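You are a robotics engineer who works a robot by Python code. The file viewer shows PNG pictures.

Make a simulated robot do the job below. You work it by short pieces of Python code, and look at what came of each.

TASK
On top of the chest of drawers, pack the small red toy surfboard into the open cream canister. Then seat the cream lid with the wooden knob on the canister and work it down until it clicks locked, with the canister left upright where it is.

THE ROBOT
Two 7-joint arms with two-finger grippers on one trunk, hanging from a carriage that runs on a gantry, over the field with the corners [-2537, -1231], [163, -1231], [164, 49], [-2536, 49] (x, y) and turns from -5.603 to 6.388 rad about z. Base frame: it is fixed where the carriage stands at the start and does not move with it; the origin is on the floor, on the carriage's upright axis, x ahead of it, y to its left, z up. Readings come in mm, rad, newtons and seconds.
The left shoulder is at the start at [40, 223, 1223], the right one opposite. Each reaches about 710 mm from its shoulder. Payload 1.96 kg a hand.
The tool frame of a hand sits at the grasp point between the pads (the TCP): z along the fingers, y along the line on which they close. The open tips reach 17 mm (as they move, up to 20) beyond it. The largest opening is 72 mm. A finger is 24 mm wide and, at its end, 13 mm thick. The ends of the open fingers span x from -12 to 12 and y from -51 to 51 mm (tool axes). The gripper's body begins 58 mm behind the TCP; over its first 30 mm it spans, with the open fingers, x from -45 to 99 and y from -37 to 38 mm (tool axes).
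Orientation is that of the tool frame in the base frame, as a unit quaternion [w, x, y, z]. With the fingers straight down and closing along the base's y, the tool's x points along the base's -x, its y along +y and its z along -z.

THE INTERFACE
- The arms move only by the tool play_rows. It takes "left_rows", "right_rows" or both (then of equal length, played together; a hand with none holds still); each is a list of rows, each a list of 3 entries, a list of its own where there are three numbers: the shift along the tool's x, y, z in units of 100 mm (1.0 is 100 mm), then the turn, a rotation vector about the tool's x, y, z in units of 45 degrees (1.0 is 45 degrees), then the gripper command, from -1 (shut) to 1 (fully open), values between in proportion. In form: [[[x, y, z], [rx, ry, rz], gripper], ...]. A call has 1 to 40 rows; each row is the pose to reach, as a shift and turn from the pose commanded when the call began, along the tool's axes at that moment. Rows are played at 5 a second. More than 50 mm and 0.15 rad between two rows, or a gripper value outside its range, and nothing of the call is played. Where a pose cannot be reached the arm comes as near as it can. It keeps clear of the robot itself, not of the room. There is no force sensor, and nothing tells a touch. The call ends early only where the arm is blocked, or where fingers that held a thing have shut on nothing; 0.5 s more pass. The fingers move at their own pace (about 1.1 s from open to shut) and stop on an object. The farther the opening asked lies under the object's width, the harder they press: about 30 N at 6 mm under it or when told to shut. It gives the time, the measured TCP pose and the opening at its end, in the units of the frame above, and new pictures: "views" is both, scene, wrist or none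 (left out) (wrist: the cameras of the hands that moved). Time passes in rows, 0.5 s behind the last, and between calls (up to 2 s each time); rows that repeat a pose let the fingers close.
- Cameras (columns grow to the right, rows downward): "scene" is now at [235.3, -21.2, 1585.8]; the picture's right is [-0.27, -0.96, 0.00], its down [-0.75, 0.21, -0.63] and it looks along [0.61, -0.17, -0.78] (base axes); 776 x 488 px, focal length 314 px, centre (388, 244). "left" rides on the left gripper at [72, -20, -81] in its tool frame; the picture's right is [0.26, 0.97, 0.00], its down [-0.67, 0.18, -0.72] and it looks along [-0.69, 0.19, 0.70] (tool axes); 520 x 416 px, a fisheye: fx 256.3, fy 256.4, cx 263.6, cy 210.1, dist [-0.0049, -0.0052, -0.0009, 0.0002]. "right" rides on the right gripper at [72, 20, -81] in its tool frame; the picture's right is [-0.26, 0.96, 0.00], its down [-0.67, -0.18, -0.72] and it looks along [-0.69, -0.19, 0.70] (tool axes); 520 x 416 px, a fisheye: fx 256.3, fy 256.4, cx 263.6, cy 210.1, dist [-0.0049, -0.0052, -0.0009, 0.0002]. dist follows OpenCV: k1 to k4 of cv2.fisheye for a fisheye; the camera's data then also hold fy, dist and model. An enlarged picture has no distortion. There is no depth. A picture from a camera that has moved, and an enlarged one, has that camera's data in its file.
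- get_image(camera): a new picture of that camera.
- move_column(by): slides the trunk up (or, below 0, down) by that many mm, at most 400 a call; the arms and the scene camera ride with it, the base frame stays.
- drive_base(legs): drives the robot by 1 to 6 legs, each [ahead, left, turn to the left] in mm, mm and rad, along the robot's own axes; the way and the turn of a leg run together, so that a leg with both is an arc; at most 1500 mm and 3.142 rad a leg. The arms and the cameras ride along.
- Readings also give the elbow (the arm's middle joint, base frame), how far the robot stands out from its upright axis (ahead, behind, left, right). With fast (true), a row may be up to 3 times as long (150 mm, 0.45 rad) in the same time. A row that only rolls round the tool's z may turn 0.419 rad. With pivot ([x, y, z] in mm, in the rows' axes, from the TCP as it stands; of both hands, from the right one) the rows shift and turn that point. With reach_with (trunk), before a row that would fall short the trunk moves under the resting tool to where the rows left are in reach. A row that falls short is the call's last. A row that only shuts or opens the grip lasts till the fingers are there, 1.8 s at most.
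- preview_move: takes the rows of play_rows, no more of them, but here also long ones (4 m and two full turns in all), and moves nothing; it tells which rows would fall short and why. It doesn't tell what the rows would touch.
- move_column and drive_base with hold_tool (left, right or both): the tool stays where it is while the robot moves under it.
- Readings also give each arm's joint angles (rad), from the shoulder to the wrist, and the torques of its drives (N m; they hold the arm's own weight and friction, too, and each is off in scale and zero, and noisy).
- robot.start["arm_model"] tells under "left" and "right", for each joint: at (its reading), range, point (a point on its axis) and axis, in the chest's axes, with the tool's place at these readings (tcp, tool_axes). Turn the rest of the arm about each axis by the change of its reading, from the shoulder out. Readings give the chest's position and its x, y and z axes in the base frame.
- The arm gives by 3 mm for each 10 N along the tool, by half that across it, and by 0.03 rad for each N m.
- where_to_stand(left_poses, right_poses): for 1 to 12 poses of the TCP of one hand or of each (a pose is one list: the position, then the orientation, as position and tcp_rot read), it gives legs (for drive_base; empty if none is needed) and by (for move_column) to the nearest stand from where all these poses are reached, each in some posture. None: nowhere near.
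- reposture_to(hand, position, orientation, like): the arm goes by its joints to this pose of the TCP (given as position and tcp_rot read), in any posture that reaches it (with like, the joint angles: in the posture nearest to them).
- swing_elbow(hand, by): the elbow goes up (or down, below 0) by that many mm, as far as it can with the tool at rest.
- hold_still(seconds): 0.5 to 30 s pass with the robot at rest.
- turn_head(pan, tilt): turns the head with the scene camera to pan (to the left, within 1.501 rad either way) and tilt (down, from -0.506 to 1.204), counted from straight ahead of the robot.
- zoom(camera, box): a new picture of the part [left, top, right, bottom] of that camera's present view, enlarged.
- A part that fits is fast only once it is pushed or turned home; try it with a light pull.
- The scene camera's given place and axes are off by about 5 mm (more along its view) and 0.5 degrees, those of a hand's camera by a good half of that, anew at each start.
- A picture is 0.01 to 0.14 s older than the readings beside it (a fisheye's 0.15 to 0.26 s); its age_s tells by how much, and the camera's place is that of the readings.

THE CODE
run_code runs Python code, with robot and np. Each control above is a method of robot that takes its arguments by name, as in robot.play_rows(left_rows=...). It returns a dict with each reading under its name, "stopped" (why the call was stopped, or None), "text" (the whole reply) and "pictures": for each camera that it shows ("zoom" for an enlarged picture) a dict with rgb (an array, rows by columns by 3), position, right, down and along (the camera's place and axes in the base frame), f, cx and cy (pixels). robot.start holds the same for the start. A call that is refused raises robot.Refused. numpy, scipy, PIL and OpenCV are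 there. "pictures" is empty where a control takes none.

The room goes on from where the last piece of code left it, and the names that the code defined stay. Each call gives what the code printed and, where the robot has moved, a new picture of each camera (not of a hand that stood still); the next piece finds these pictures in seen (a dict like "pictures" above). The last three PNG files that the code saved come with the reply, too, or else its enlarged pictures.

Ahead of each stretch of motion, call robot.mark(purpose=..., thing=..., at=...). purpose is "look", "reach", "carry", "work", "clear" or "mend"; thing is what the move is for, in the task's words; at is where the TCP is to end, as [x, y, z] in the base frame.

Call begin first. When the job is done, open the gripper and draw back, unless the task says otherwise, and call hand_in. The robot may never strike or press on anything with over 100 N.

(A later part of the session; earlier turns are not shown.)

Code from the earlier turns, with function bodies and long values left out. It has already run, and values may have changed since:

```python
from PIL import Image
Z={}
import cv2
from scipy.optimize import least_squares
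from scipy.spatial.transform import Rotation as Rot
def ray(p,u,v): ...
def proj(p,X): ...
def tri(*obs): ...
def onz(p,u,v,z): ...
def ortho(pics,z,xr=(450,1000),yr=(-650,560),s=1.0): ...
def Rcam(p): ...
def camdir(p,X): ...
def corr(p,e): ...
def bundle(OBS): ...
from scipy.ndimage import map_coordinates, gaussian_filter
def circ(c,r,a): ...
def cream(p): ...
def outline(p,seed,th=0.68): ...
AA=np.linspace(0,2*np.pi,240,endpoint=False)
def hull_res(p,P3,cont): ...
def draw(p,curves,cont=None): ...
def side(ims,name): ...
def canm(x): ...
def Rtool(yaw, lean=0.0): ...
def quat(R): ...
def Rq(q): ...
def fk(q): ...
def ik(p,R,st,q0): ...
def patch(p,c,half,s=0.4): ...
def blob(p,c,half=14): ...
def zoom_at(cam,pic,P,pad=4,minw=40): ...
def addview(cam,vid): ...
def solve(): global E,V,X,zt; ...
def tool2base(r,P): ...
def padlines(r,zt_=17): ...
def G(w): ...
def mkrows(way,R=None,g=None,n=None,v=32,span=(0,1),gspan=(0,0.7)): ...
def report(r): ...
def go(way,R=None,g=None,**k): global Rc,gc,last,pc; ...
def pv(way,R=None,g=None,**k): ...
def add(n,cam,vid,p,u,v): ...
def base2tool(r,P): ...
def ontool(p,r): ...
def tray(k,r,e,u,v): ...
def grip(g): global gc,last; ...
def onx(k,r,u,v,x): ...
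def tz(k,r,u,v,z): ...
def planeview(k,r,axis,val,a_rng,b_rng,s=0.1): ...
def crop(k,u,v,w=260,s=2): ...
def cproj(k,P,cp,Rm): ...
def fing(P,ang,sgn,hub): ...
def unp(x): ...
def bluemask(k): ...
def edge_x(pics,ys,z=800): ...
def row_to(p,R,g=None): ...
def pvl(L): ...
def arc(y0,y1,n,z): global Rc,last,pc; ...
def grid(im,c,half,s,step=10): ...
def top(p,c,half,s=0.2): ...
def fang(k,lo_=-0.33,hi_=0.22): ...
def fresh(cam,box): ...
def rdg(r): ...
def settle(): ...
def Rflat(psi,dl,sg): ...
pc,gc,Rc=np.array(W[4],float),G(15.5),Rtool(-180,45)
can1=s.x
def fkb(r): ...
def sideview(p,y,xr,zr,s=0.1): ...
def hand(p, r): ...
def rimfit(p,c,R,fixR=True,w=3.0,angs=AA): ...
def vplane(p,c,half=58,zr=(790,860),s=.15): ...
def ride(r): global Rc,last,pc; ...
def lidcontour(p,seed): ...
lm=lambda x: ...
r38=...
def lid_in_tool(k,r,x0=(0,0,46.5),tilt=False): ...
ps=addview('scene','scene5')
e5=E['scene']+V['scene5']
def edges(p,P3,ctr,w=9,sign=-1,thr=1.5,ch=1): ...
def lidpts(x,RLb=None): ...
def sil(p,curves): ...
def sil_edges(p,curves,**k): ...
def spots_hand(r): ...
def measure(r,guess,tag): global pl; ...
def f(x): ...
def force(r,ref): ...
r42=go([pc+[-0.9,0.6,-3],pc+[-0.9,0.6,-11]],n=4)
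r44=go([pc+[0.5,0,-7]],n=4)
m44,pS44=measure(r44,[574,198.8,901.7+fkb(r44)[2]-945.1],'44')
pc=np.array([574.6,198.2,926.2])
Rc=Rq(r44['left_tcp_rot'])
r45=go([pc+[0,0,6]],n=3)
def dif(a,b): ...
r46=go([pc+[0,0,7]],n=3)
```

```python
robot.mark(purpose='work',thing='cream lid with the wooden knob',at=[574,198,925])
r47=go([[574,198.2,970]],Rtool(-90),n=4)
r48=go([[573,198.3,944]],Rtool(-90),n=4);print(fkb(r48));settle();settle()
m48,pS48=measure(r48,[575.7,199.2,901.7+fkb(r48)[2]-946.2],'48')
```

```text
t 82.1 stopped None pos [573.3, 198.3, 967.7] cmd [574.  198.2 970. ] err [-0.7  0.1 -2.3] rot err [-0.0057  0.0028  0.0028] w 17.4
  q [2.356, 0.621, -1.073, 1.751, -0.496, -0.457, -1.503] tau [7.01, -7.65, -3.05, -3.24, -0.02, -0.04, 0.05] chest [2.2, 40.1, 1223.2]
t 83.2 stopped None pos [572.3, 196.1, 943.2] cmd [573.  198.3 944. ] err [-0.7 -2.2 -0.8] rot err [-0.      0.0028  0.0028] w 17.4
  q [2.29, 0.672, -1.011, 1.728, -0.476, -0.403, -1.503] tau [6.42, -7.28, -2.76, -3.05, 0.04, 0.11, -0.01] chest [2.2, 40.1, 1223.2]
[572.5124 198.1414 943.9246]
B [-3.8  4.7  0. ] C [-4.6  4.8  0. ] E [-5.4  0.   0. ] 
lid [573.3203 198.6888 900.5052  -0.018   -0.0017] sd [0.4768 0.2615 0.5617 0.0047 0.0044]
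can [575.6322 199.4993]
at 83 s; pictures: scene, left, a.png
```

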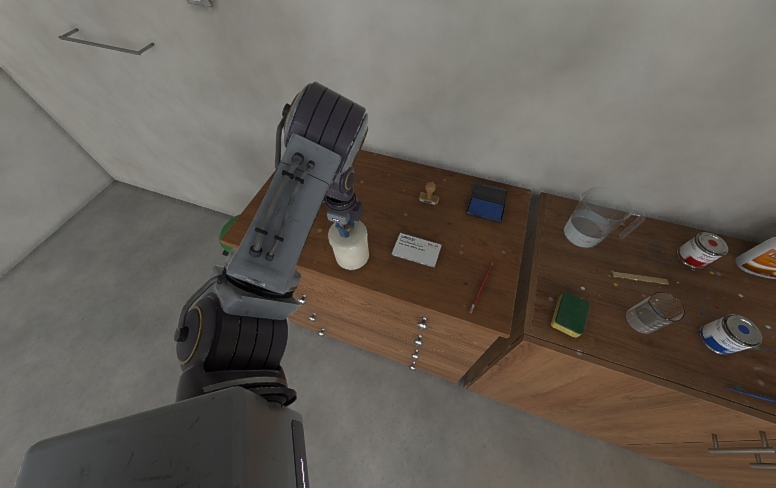

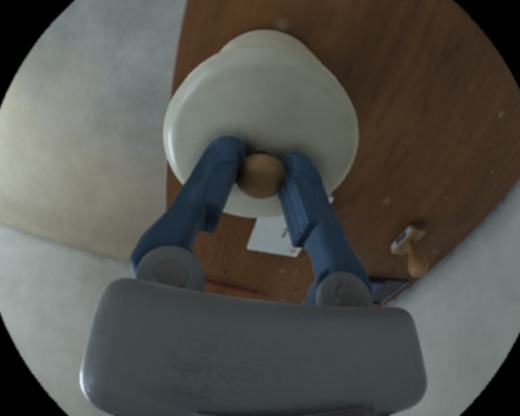

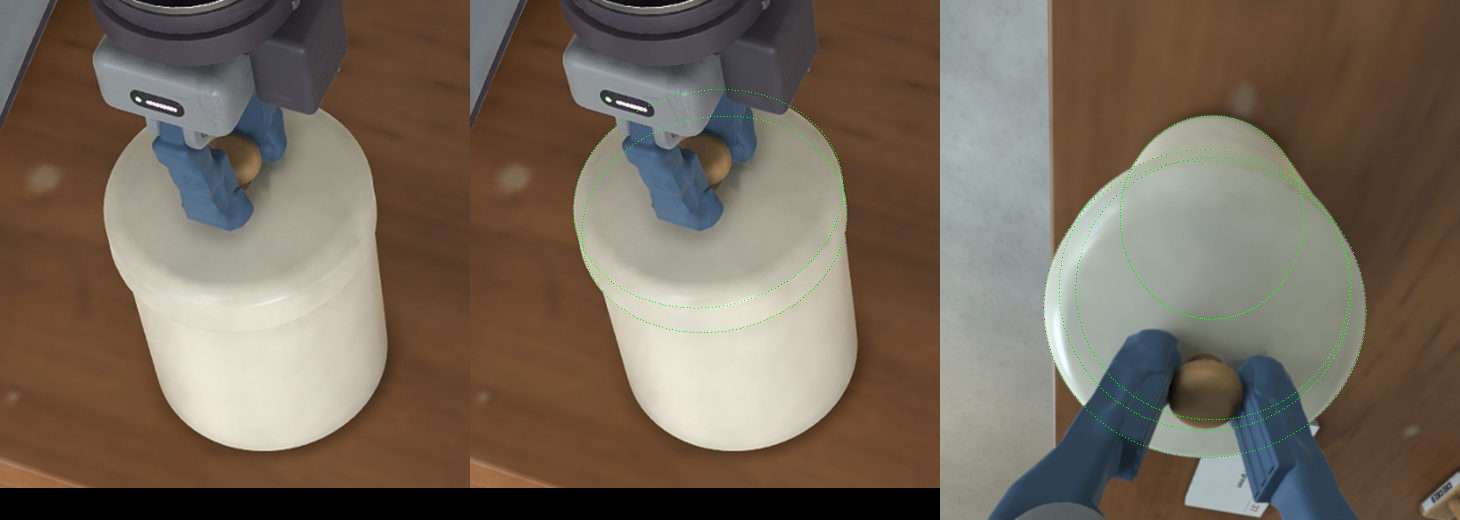

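```python
xy=pc[:2]+[1.5,0.3]
rows=[row_to([*xy,z],Rc) for z in(943,940,934,928,924,915,907.5,907,907)]
r=robot.play_rows(left_rows=rows);pc=np.array([*xy,907.]);last=r49=r;report(r);print(fkb(r),force(r,r42))
if r['stopped']: pc=np.array(r['left_position'],float);Rc=Rq(r['left_tcp_rot'])
settle();settle()
m49,pS49=measure(r49,[575,199.2,901.7+fkb(r49)[2]-945.6],'49')
side([Z['S49']['rgb'][:,150:620],dif('S44','S49')[:,150:620],dif('L44','L49')],'b.png')
```

```text
t 85.0 stopped stopped in row 7 (left hand): the arm was blocked; the commanded pose is now the measured one pos [573.5, 197.8, 925.3] cmd [574.5 198.6 907. ] err [-1.  -0.8 18.3] rot err [-0.0042 -0.0042  0.0028] w 16.8
  q [2.239, 0.707, -0.963, 1.702, -0.464, -0.37, -1.499] tau [6.36, -6.96, -2.48, -2.93, 0.11, 0.27, 0.06] chest [2.2, 40.1, 1222.8]
[572.993  197.9    926.4705] [-0.7  0.1  1.2]
B [-1.8 -0.3  0. ] C [-2.1 -0.4  0. ] E [-2.6 -1.9  0. ] G [-3.9 -3.2  0. ] J [-3.4 -2.5  0. ] 
lid [574.2811 199.9894 883.0817   0.0054  -0.0015] sd [0.3593 0.23   0.5073 0.0039 0.0036]
can [574.8853 200.239 ]
at 85 s; pictures: scene, left, a.png, b.png
```

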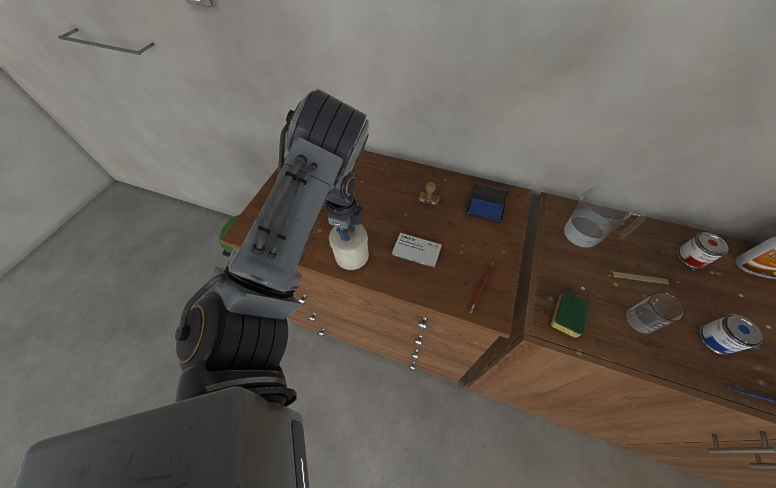

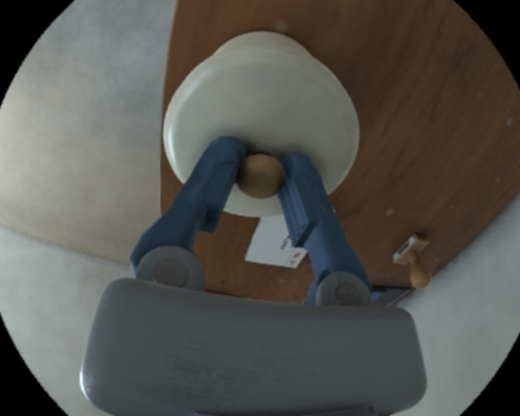

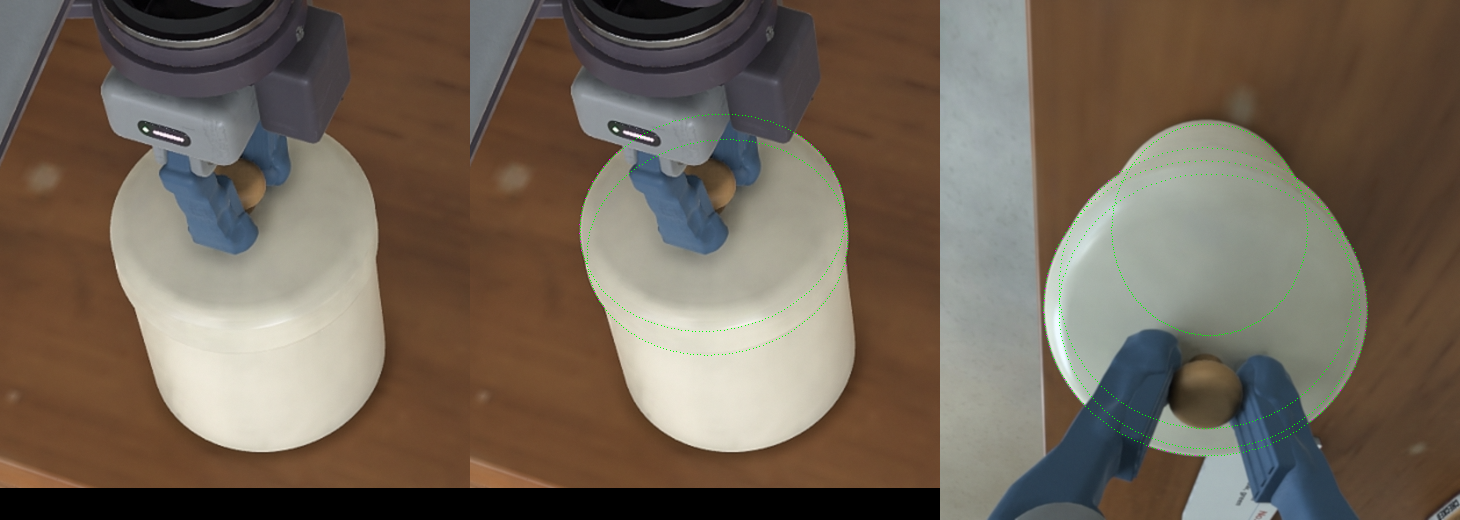

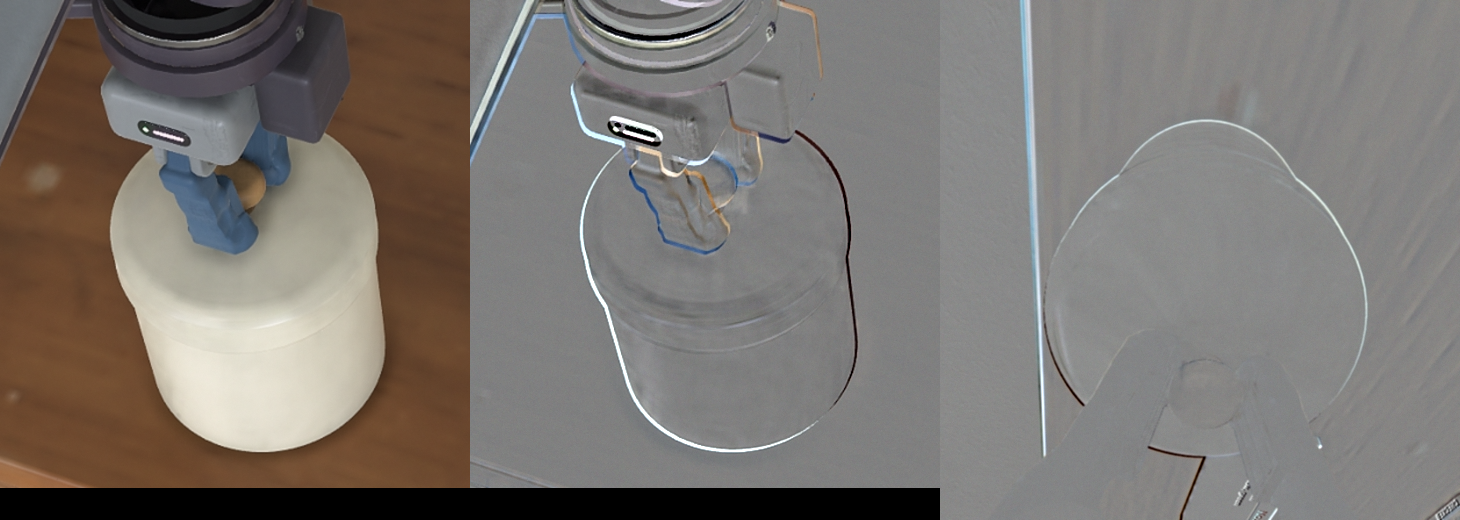

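```python
robot.mark(purpose='work',thing='cream lid with the wooden knob',at=[573.5,197.8,935])
r50=go([pc+[0,0,10]],n=4);print(fkb(r50),force(r50,r42));settle();settle()
Z['S50']=zoom_at('scene',ps,np.vstack([circ([576,199,800],52,AA),circ([576,199,945],52,AA)]))
Z['L50']=robot.zoom(camera='left',box=[140,10,380,250])['pictures']['zoom']
side([Z['S50']['rgb'][:,150:620],dif('S49','S50')[:,150:620],dif('L49','L50')],'a.png')
```

```text
t 86.2 stopped None pos [573.4, 197.2, 936.9] cmd [573.5 197.8 935.3] err [-0.1 -0.6  1.6] rot err [ 0.0042 -0.0042  0.0028] w 16.8
  q [2.267, 0.679, -0.991, 1.726, -0.469, -0.377, -1.499] tau [7.24, -7.85, -3.11, -2.47, -0.07, -0.03, -0.02] chest [2.2, 40.1, 1223.2]
[572.6888 197.4386 937.0423] [ 2.5  0.5 -6. ]
at 86 s; pictures: scene, left, a.png
```

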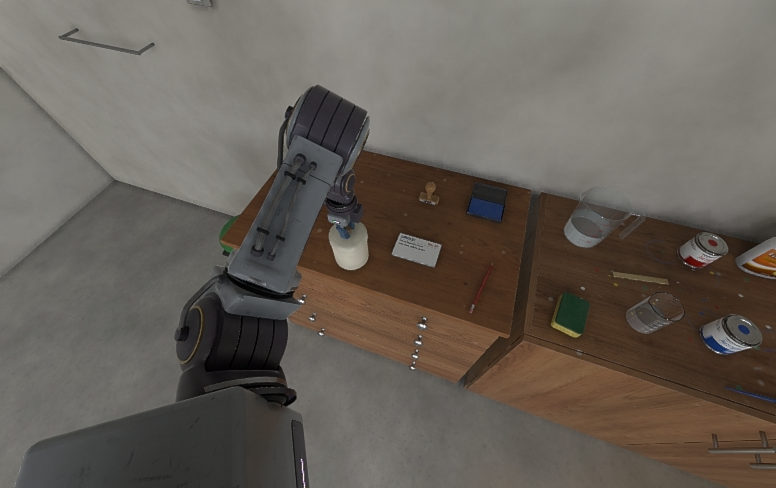

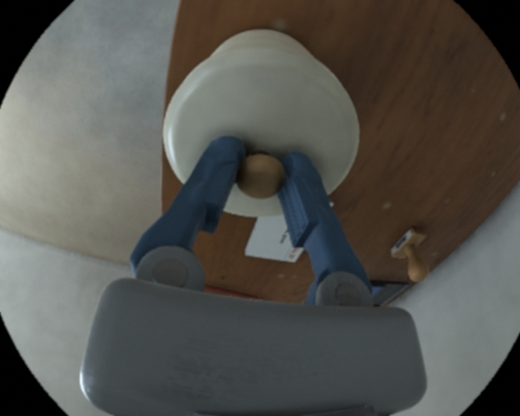

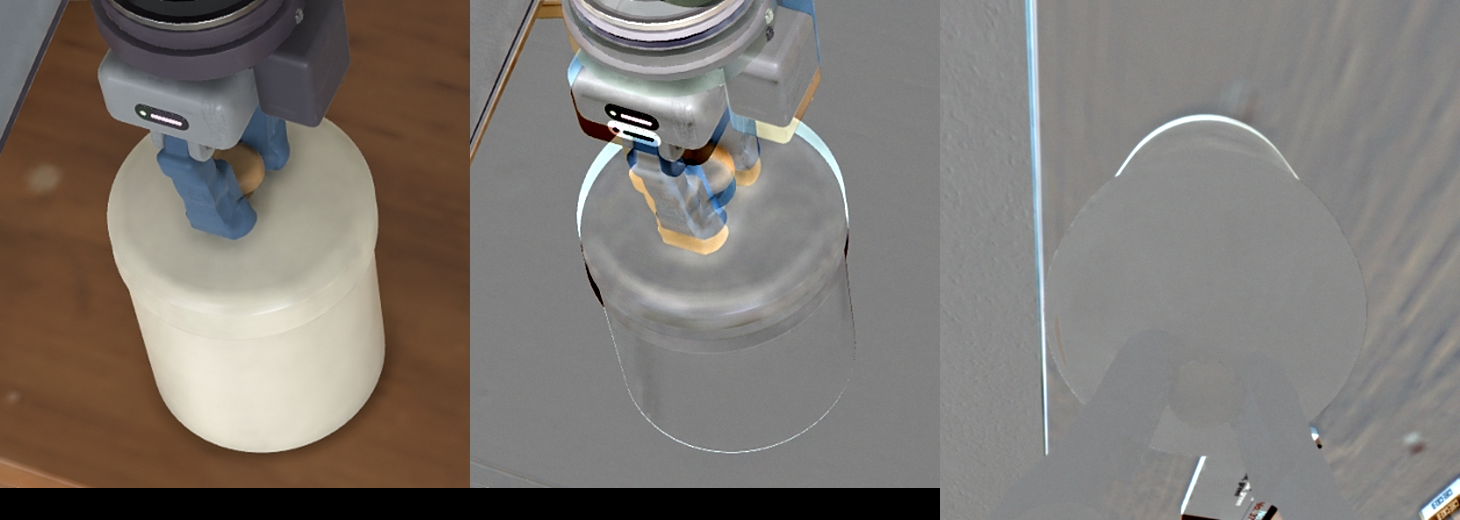

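```python
def roll(ang,n):
    global Rc,last,pc
    w=np.ones(n);w[0]=w[-1]=.5;a=np.cumsum(w)/w.sum()*ang
    rows=[[[0,0,0],[0,0,float(x/(np.pi/4))],gc] for x in a]
    t=robot.preview_move(left_rows=rows)['text']
    if not t.startswith('every'): print(t);return None
    r=robot.play_rows(left_rows=rows);Rc=Rc@Rot.from_rotvec([0,0,ang]).as_matrix();last=r;report(r)
    if r['stopped']: pc=np.array(r['left_position'],float);Rc=Rq(r['left_tcp_rot'])
    return r
robot.mark(purpose='work',thing='cream lid with the wooden knob',at=[573.5,198,925])
print(Rot.from_matrix(Rq(r50['left_tcp_rot'])@Rtool(-90).T).as_rotvec())
r51=go([[573.5,198,952]],Rtool(-90),n=3)
r52=roll(-np.radians(235),12)
print(fkb(last),last['text'].split('\n')[13])
```

```text
[ 0.     -0.0085  0.0057]
t 87.3 stopped None pos [571.8, 197.4, 953.4] cmd [573.5 198.  952. ] err [-1.7 -0.6  1.4] rot err [ 0.     -0.0085  0.0057] w 16.8
  q [2.311, 0.646, -1.037, 1.749, -0.485, -0.405, -1.499] tau [7.21, -7.83, -3.15, -3.07, -0.07, -0.01, 0.05] chest [2.1, 40.1, 1223.2]
t 90.1 stopped None pos [572.8, 198.1, 951.5] cmd [573.5 198.  952. ] err [-0.7  0.1 -0.5] rot err [ 0.0045 -0.0056 -0.0048] w 16.8
  q [2.691, 0.84, -0.888, 1.763, 0.099, -0.447, 2.309] tau [5.96, -10.53, 0.13, -3.32, 0.06, -0.01, 0.05] chest [2.2, 40.2, 1223.4]
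[572.8582 198.2463 952.1369] left joints allow a turn about the tool's z of: [5.934, -0.873]
at 90 s; pictures: scene, left
```

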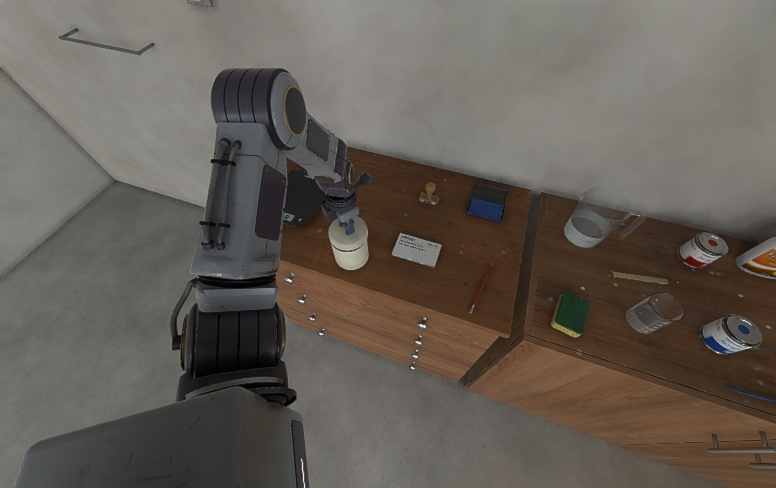

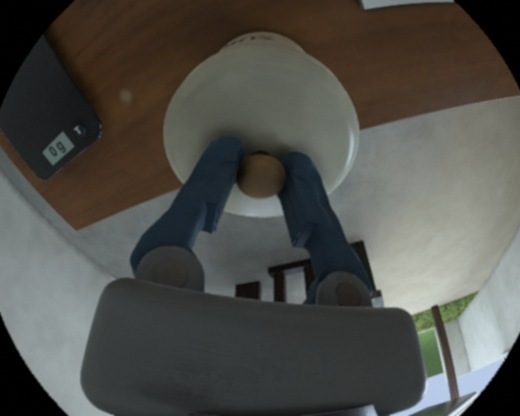

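```python
f_=fkb(last)
m52,pS52=measure(last,[f_[0]+1.5,f_[1]+2,f_[2]-43.4],'52')
```

```text
F [-8.2 -1.2  0. ] 
lid [578.6744 201.4464 902.0255   0.0194  -0.0041] sd [1.0437 0.8169 1.8328 0.006  0.0069]
can [574.5461 200.039 ]
at 90 s; pictures: a.png
```

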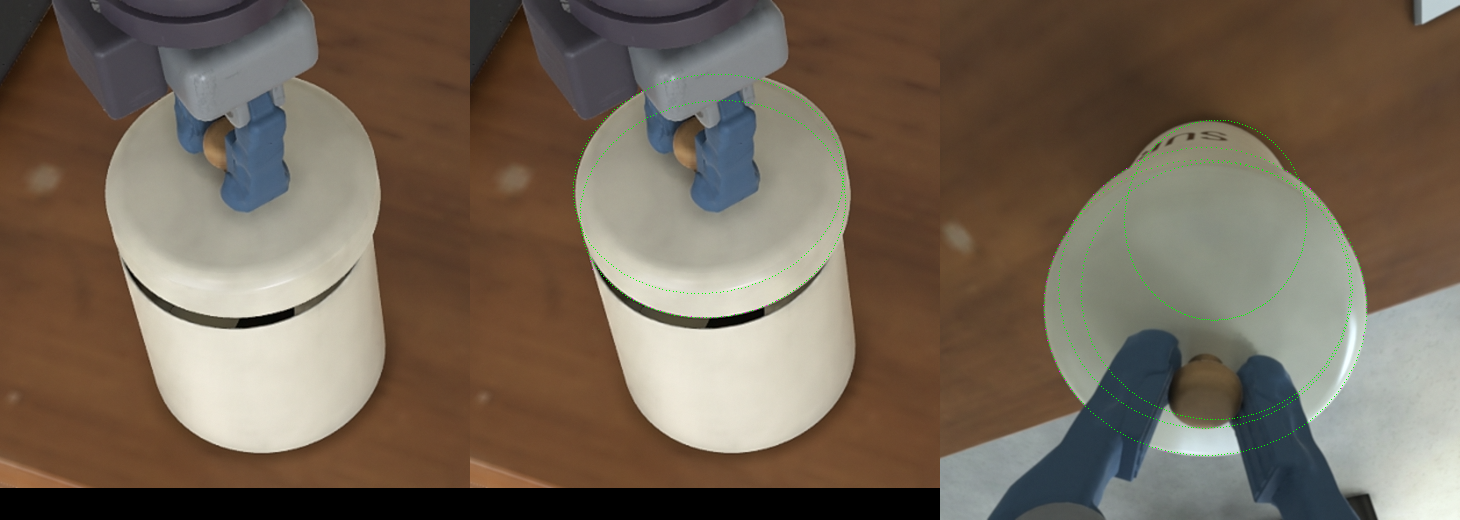

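```python
def lidxy(pS,z,x0=(574.5,199.5)):
    x=np.array(x0,float)
    for w in(8,4):
        eS=sil_edges(pS,lidpts([x[0],x[1],z,0,0]),w=w,thr=4)
        s=least_squares(lambda x:hull_res(pS,np.vstack(lidpts([x[0],x[1],z,0,0])),eS)-.5,x,loss='cauchy');x=s.x
    return x.round(2),round(s.cost,1),len(eS)
for z in(907,909.3,911): print(z,lidxy(pS52,z))
print('seated before',lidxy(pS49,883.2),lidxy(pS44,883.5))
Z['L52z']=robot.zoom(camera='left',box=[190,0,330,110])['pictures']['zoom']
pZ=hand(Z['L52z'],last)
side([draw(pS52,lidpts([*lidxy(pS52,909.3)[0],909.3,0,0])),draw(pZ,canm([*tool2base(last,[-.3,.5,46.5])[0][:2],48,802,894.5]))],'a.png')
```

```text
907 (array([576.26, 198.41]), np.float64(29.8), 196)
909.3 (array([574.94, 197.51]), np.float64(20.0), 197)
911 (array([573.94, 196.87]), np.float64(27.9), 197)
seated before (array([574.22, 199.98]), np.float64(11.7), 105) (array([575.28, 199.27]), np.float64(10.3), 107)
at 90 s; pictures: a.png
```

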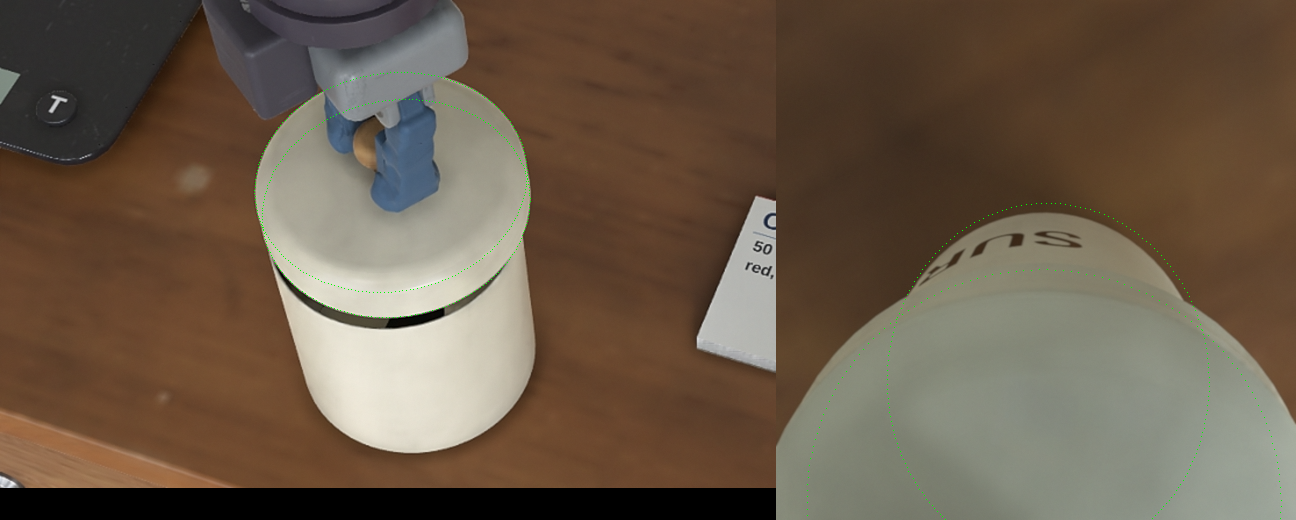

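```python
Rc=Rot.from_rotvec([0.002,-0.006,0]).as_matrix()@Rc
xy=pc[:2]+[-0.8,2.3]
r53=go([[*xy,946],[*xy,921.5]],Rtool(145),n=7,span=(0,.3));print(fkb(r53),force(r53,r52));settle()
def snap(tag):
    Z['S'+tag]=zoom_at('scene',ps,np.vstack([circ([576,199,800],52,AA),circ([576,199,945],52,AA)]))
    Z['L'+tag]=robot.zoom(camera='left',box=[140,10,380,250])['pictures']['zoom']
snap('53')
if not r53['stopped'] and fkb(r53)[2]<929:
    r54=roll(2.0,9);print(fkb(r54),force(r54,r42));settle();snap('54')
    side([Z['S53']['rgb'][:,150:620],Z['S54']['rgb'][:,150:620],dif('S53','S54')[:,150:620]],'a.png');side([Z['L53']['rgb'],Z['L54']['rgb']],'b.png')
```

```text
t 91.8 stopped None pos [571.9, 198.9, 927.0] cmd [572.7 200.3 921.5] err [-0.8 -1.4  5.5] rot err [ 0.0038 -0.0012  0.0034] w 16.8
  q [2.625, 0.918, -0.836, 1.721, 0.11, -0.405, 2.302] tau [4.02, -6.96, -0.51, -2.11, -0.01, 0.72, -0.01] chest [1.6, 39.9, 1223.9]
[571.356  200.3984 926.4565] [-2.  -0.9 14. ]
t 94.2 stopped None pos [572.9, 199.8, 925.9] cmd [572.7 200.3 921.5] err [ 0.2 -0.5  4.4] rot err [ 0.0016 -0.0058  0.0039] w 16.8
  q [2.248, 0.716, -0.962, 1.705, -0.445, -0.37, 0.59] tau [4.29, -4.23, -1.63, -1.01, -0.2, -0.13, -0.17] chest [2.6, 40.8, 1221.9]
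[572.4495 202.0828 925.1934] [ 1.2 -0.1 11.9]
at 94 s; pictures: scene, left, a.png, b.png
```

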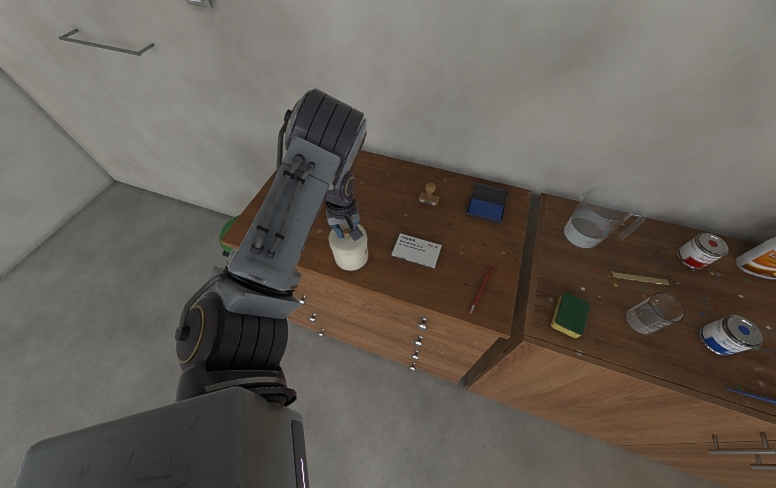

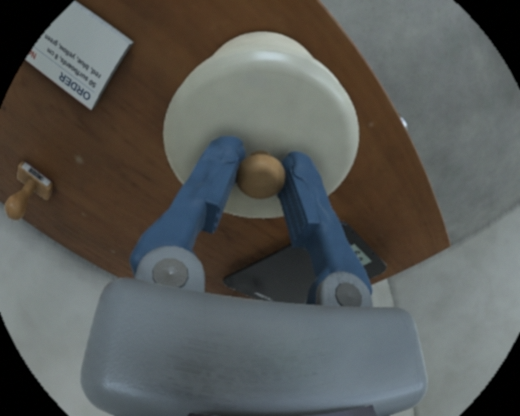

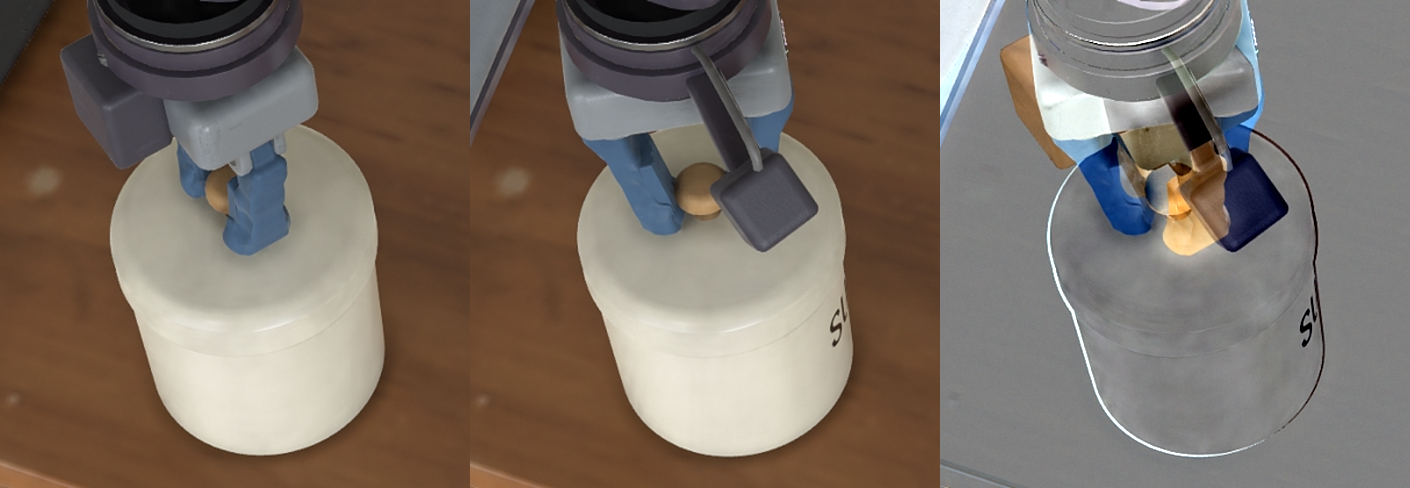

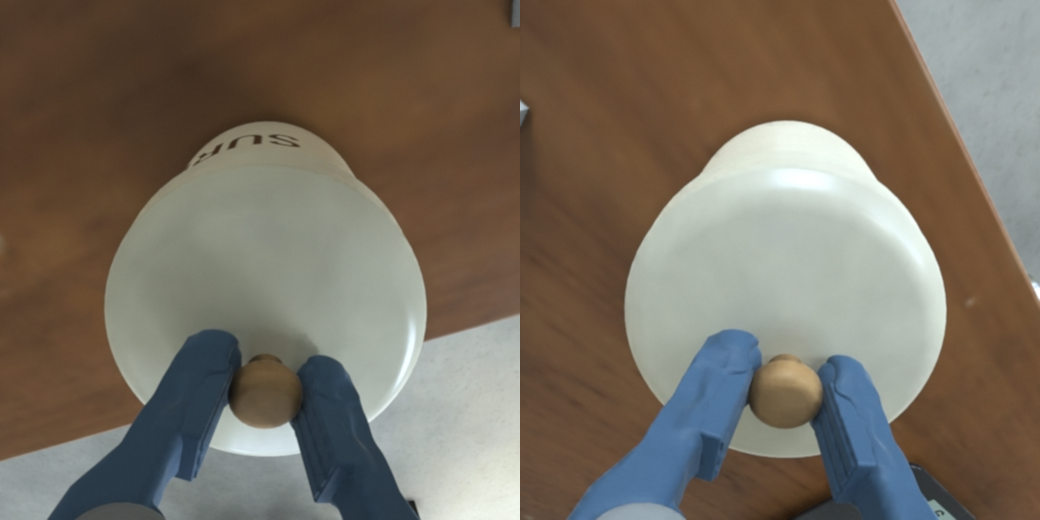

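```python
snap('54')
def Sc(tag):
    S=dict(Z['S'+tag]);S.update({k:Z['S40'][k] for k in('position','right','down','along')});return corr(S,e5)
def canxy(pS,z0=can1[3]):
    eC=sil_edges(pS,canm([574,200,48,z0,z0+93]),w=12,thr=4);eC=eC[eC[:,1]>350]
    return least_squares(lambda x:hull_res(pS,np.vstack(canm([x[0],x[1],48.02,z0,z0+93])),eC)-.5,can1[:2],loss='cauchy').x
def lidz(pS,c,z0=883):
    x=np.array([z0,0.])
    P=lambda x:lidpts([c[0]-.55*x[1],c[1]+.83*x[1],x[0],0,0])
    for w in(7,4):
        eS=sil_edges(pS,P(x),w=w,thr=4);x=least_squares(lambda x:hull_res(pS,np.vstack(P(x)),eS)-.5,x,loss='cauchy').x
    return x.round(2)
def unwrap(p,c,R,a_rng,z_rng,s=.25):
    A,Zg=np.meshgrid(np.radians(np.arange(*a_rng,s)),np.arange(z_rng[1],z_rng[0],-s))
    uv=proj(p,np.stack([c[0]+R*np.cos(A.ravel()),c[1]+R*np.sin(A.ravel()),Zg.ravel()],1)).reshape(A.shape+(2,)).astype(np.float32)
    im=cv2.remap(p['rgb'],uv[...,0],uv[...,1],cv2.INTER_CUBIC)
    for a in range(a_rng[0],a_rng[1],10): u=int((a-a_rng[0])/s);im[::4,u]=0;cv2.putText(im,str(a),(u+2,12),0,.35,(255,0,0))
    return im
for t in('43','44','49','53','54'):
    c=canxy(Sc(t));print(t,c.round(2),lidz(Sc(t),c))
c=canxy(Sc('54'))
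i1=unwrap(Sc('54'),c,48,(-160,40),(805,885));i2=unwrap(hand(Z['L53'],r53),tool2base(r53,[-.3,.5,46.5])[0],48,(-160,40),(805,885))
Image.fromarray(np.vstack([i2,i1])).save('a.png')
def hp(k):
    g=Z[k]['rgb'].astype(float).mean(2);d=gaussian_filter(g,2)/gaussian_filter(g,12)-1;return np.repeat(np.clip(128+d*6000,0,255).astype(np.uint8)[120:470,90:440,None],3,2)
side([hp('L49'),hp('L52'),hp('L53'),hp('L54')],'b.png')
```

```text
43 [574.58 198.85] [881.88   0.05]
44 [576.17 199.74] [882.38   0.08]
49 [574.88 200.25] [882.44   0.14]
53 [573.45 199.9 ] [882.02  -0.05]
54 [572.63 200.44] [882.     0.09]
at 94 s; pictures: a.png, b.png
```

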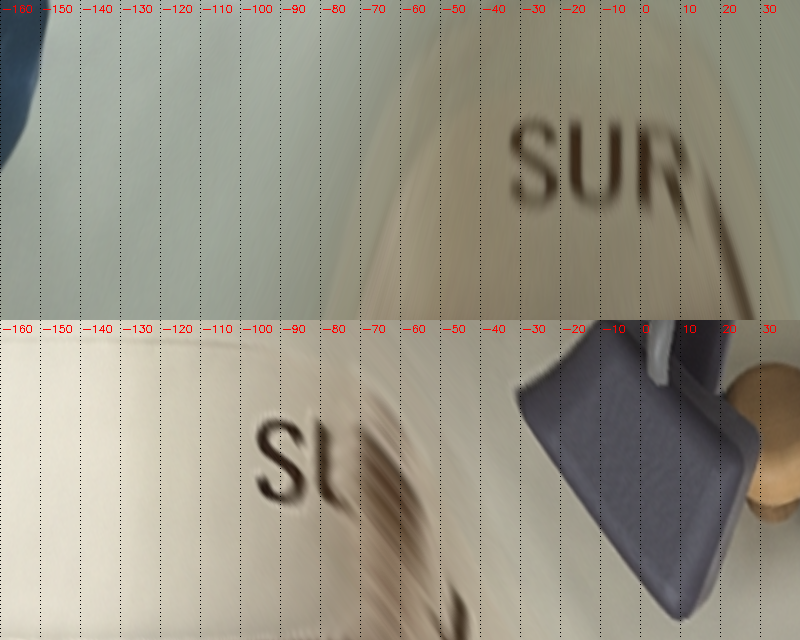

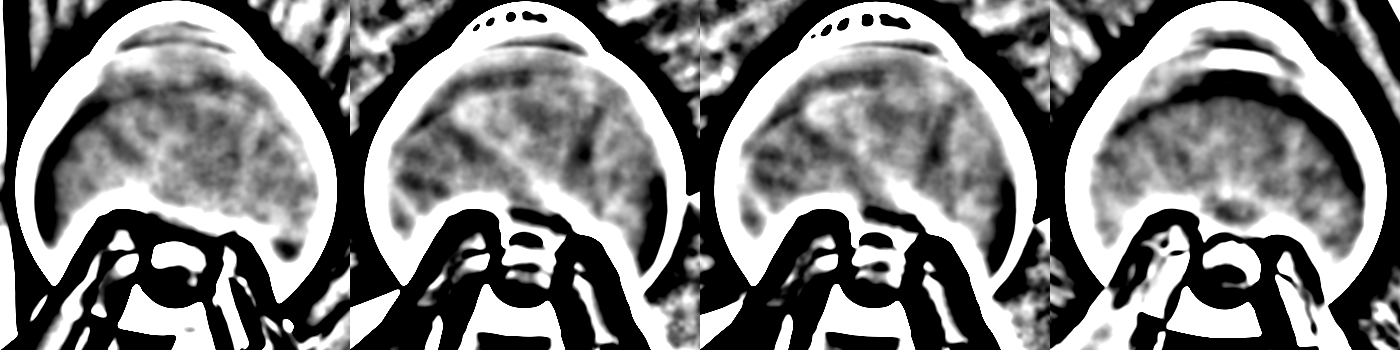

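```python
def polar(k,r):
    p=hand(Z[k],r);A,Rr=np.meshgrid(np.radians(np.arange(-75,75,.5)),np.arange(17,41,.3));zz=46.6-(26.5-4.5*(Rr/42)**2)
    uv=proj(p,tool2base(r,np.stack([-.2+Rr.ravel()*np.cos(A.ravel()),.5+Rr.ravel()*np.sin(A.ravel()),zz.ravel()],1)))
    g=np.log(map_coordinates(Z[k]['rgb'].astype(float).mean(2),[uv[:,1],uv[:,0]],order=1).reshape(A.shape))
    d=gaussian_filter(g,1.5)-gaussian_filter(g,5);d-=gaussian_filter(d,(0,15));return np.clip(d,-.006,.006)
def xc(a,b):
    out=[]
    for s_ in range(-180,181):
        A=a[5:-5,max(0,s_):a.shape[1]+min(0,s_)];B=b[5:-5,max(0,-s_):b.shape[1]+min(0,-s_)];out.append(np.corrcoef(A.ravel(),B.ravel())[0,1])
    i=np.argmax(out);return (i-180)*.5,round(out[i],2),round(out[180],2)
Pp={k:polar(k,r_) for k,r_ in[('L38',r38),('L49',r49),('L52',r52),('L53',r53),('L54',r54)]}
for a,b in[('L38','L49'),('L49','L52'),('L52','L53'),('L53','L54'),('L49','L54'),('L38','L54')]: print(a,b,xc(Pp[a],Pp[b]))
Image.fromarray(np.vstack([np.clip(128+v*20000,0,255).astype(np.uint8) for v in Pp.values()])).resize((600,800)).save('a.png')
```

```text
L38 L49 (np.float64(-0.5), np.float64(0.68), np.float64(0.66))
L49 L52 (np.float64(0.0), np.float64(0.64), np.float64(0.64))
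L52 L53 (np.float64(0.0), np.float64(0.8), np.float64(0.8))
L53 L54 (np.float64(1.5), np.float64(0.47), np.float64(0.43))
L49 L54 (np.float64(1.0), np.float64(0.48), np.float64(0.46))
L38 L54 (np.float64(1.0), np.float64(0.54), np.float64(0.5))
at 94 s; pictures: a.png
```

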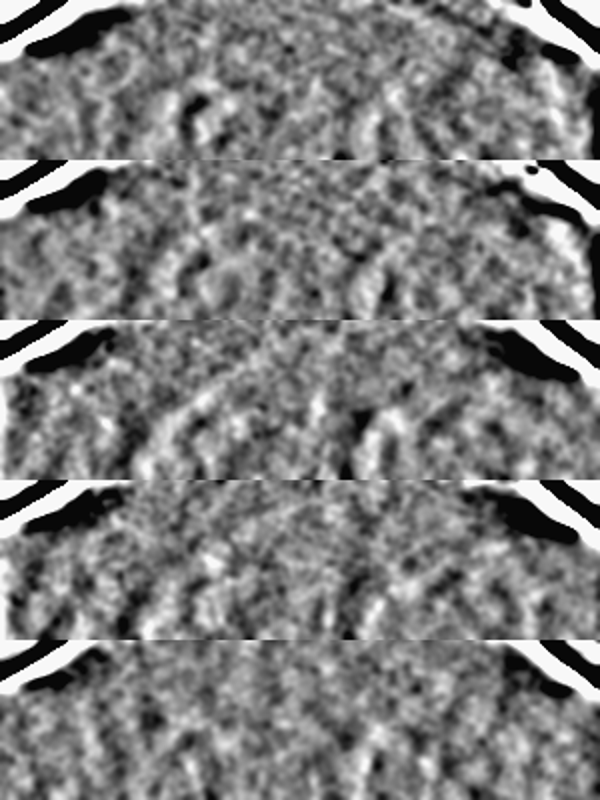

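```python
def xc2(a,b):
    a=a[12:-3,60:250];b=b[12:-3,60:250];out=[]
    for s_ in range(-130,131):
        A=a[:,max(0,s_):a.shape[1]+min(0,s_)];B=b[:,max(0,-s_):b.shape[1]+min(0,-s_)];out.append(np.corrcoef(A.ravel(),B.ravel())[0,1])
    i=np.argmax(out);return (i-130)*.5,round(out[i],2),round(out[130],2)
for a,b in[('L38','L49'),('L49','L53'),('L53','L54'),('L49','L54'),('L38','L54')]: print(a,b,xc2(Pp[a],Pp[b]))
robot.mark(purpose='work',thing='cream lid with the wooden knob',at=[573,200,935])
r55=go([pc+[0.5,0,13.5]],n=4);print(fkb(r55),force(r55,r42));settle();settle();snap('55')
side([Z['S55']['rgb'][:,150:620],dif('S54','S55')[:,150:620],dif('L54','L55')],'a.png')
```

```text
L38 L49 (np.float64(-1.0), np.float64(0.55), np.float64(0.5))
L49 L53 (np.float64(0.0), np.float64(0.49), np.float64(0.49))
L53 L54 (np.float64(3.5), np.float64(0.44), np.float64(-0.04))
L49 L54 (np.float64(3.0), np.float64(0.51), np.float64(0.07))
L38 L54 (np.float64(2.5), np.float64(0.53), np.float64(0.23))
t 95.6 stopped None pos [572.4, 199.8, 935.8] cmd [573.2 200.3 935. ] err [-0.8 -0.5  0.8] rot err [-0.0009 -0.0044  0.0014] w 16.8
  q [2.278, 0.696, -0.99, 1.716, -0.456, -0.389, 0.588] tau [7.12, -8.03, -3.04, -2.47, -0.1, 0.01, 0.0] chest [1.2, 38.8, 1222.7]
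[572.1126 199.0998 935.7205] [ 2.4  0.6 -6.1]
at 96 s; pictures: scene, left, a.png
```

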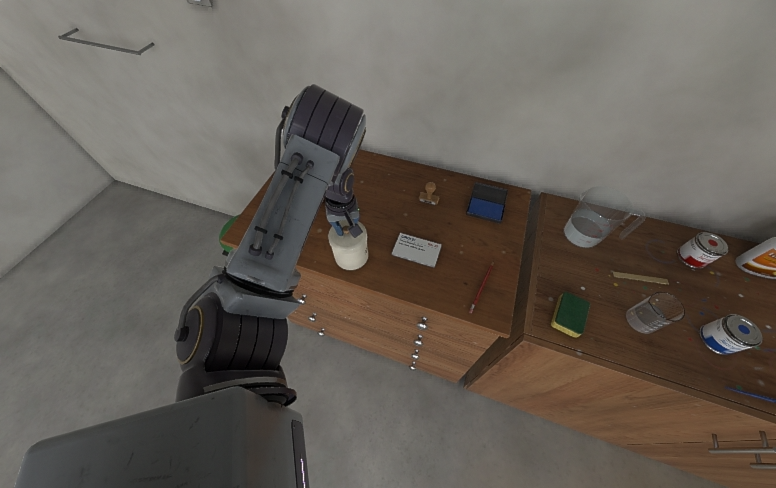

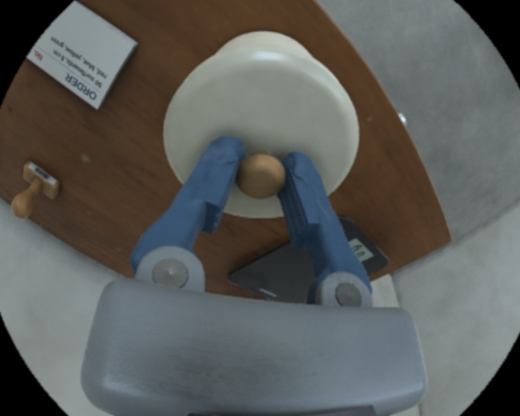

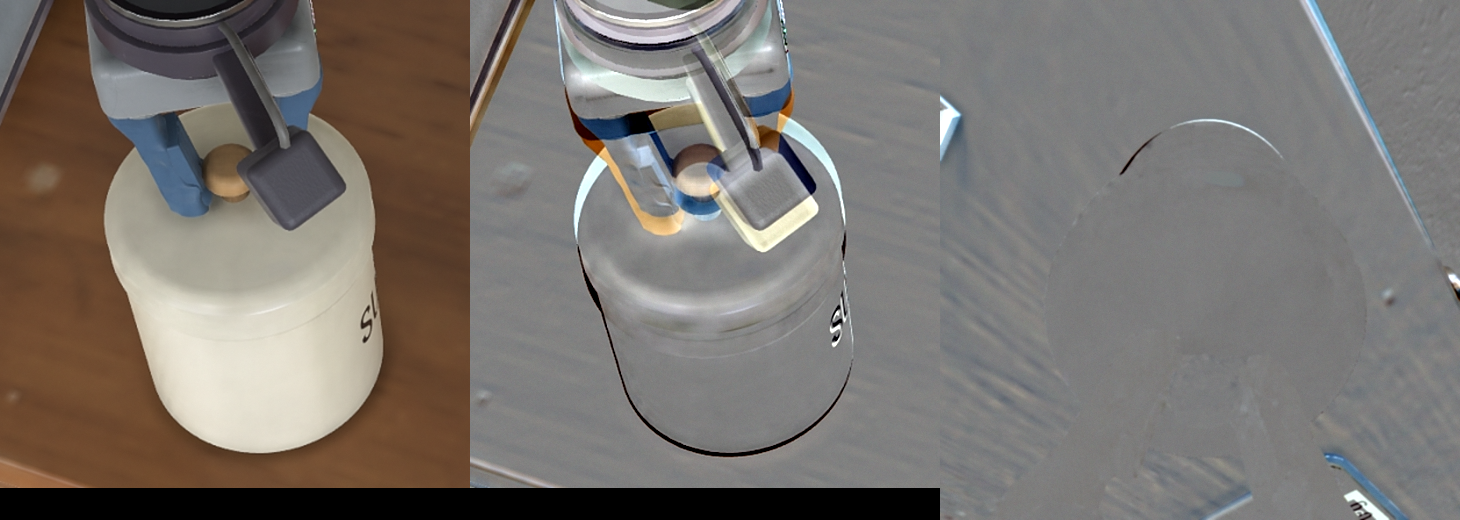

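```python
robot.mark(purpose='mend',thing='open cream canister',at=[573.5,199.5,926])
r56=go([[573.6,199.8,921]],n=4);print(fkb(r56),force(r56,r42))
if not r56['stopped']:
    r57=roll(-2.0,9);print(fkb(r57),force(r57,r52));settle();settle();snap('57')
    c=canxy(Sc('57'));print(c,lidz(Sc('57'),c))
    i1=unwrap(Sc('57'),c,48,(-160,40),(805,885));i2=unwrap(hand(Z['L57'],r57),tool2base(r57,[-.3,.5,46.5])[0],48,(-160,40),(805,885))
    Image.fromarray(np.vstack([i2,i1])).save('a.png');side([Z['S57']['rgb'][:,150:620],Z['L57']['rgb']],'b.png');print(last['text'].split('\n')[13])
```

```text
t 96.6 stopped None pos [572.8, 199.7, 926.4] cmd [573.6 199.8 921. ] err [-0.8 -0.1  5.4] rot err [ 0.001  -0.0039  0.0014] w 16.8
  q [2.248, 0.717, -0.96, 1.702, -0.445, -0.374, 0.588] tau [5.19, -5.37, -1.79, -2.08, 0.21, 0.66, -0.02] chest [1.5, 38.9, 1223.0]
[571.4623 199.4536 925.9333] [-1.5 -0.1  9.6]
t 98.9 stopped None pos [574.3, 199.4, 926.4] cmd [573.6 199.8 921. ] err [ 0.7 -0.4  5.4] rot err [ 0.0025  0.0013 -0.013 ] w 16.8
  q [2.628, 0.922, -0.831, 1.712, 0.119, -0.415, 2.283] tau [3.86, -6.57, -0.36, -1.7, 0.28, 0.3, 0.22] chest [2.4, 39.0, 1222.3]
[573.7227 199.0386 925.5591] [-0.8 -0.6 14. ]
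[575.1391 199.6278] [882.12   0.07]
left joints allow a turn about the tool's z of: [6.109, -0.873]
at 99 s; pictures: scene, left, a.png, b.png
```

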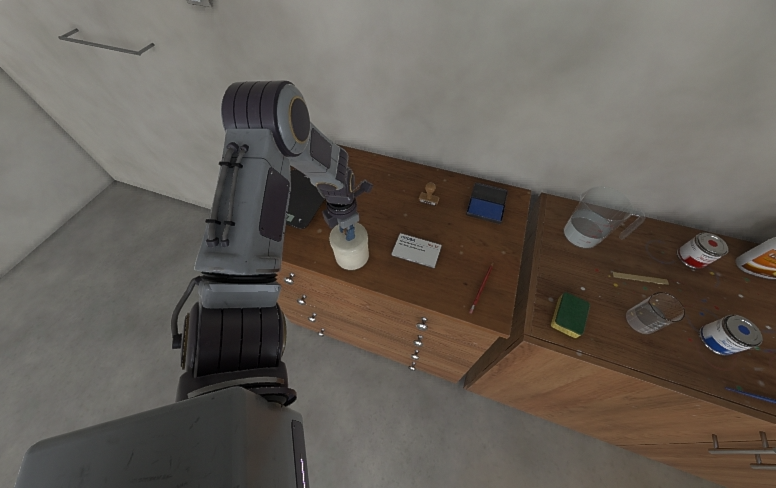

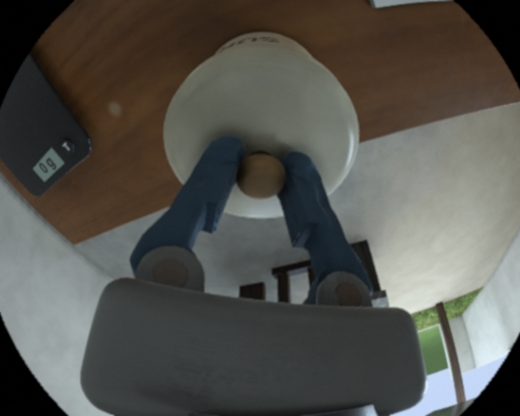

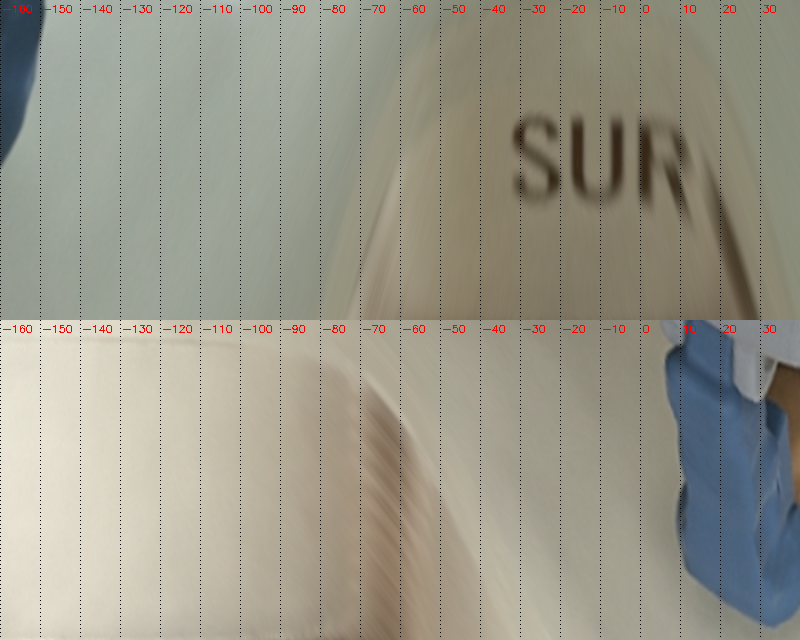

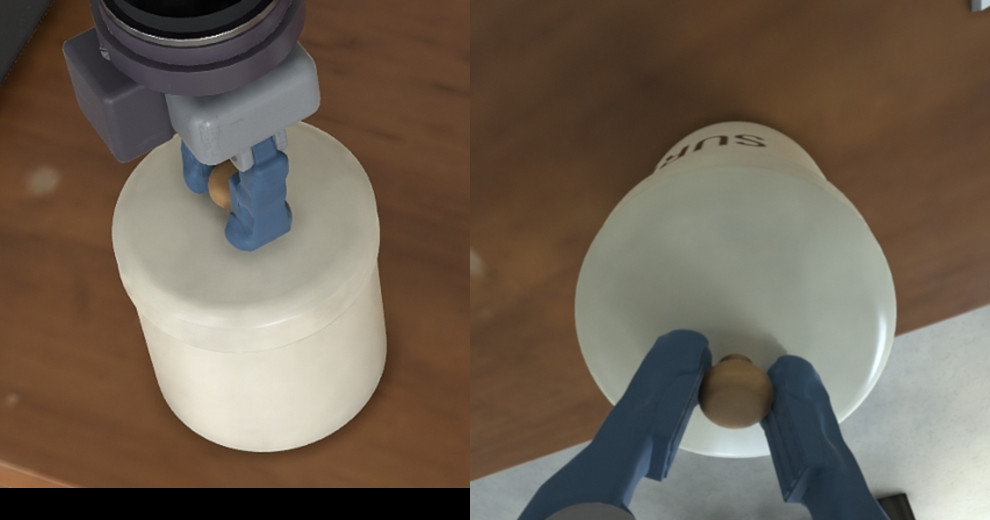

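```python
robot.mark(purpose='work',thing='cream lid with the wooden knob',at=[574,199.5,926])
xy=pc[:2].copy()
rows=[row_to([*xy,z],Rc) for z in(927,938,952,961,961,952,945)]
r=robot.play_rows(left_rows=rows);pc=np.array([*xy,945.]);last=r58=r;report(r);print(fkb(r));settle();settle();settle();snap('58')
zl=882.8+fkb(r58)[2]-926
print(canxy(Sc('58')),[(z,lidxy(Sc('58'),z)) for z in(zl-1,zl,zl+1)],'seated',lidxy(Sc('57'),882.4))
side([Z['S58']['rgb'][:,150:620],Z['L58']['rgb']],'b.png')
```

```text
t 100.7 stopped None pos [573.2, 199.1, 945.6] cmd [573.6 199.8 945. ] err [-0.4 -0.7  0.6] rot err [ 0.0025  0.0013 -0.0004] w 16.8
  q [2.67, 0.86, -0.881, 1.745, 0.091, -0.447, 2.309] tau [5.29, -10.47, 0.13, -3.01, -0.05, 0.12, -0.03] chest [2.6, 39.0, 1222.7]
[573.5303 198.897  944.866 ]
[575.602  200.0323] [(np.float64(900.6660449890826), (array([575.4 , 200.34]), np.float64(16.2), 140)), (np.float64(901.6660449890826), (array([574.69, 199.89]), np.float64(18.9), 140)), (np.float64(902.6660449890826), (array([573.98, 199.41]), np.float64(24.0), 141))] seated (array([574.88, 199.54]), np.float64(9.0), 119)
at 101 s; pictures: scene, left, b.png
```

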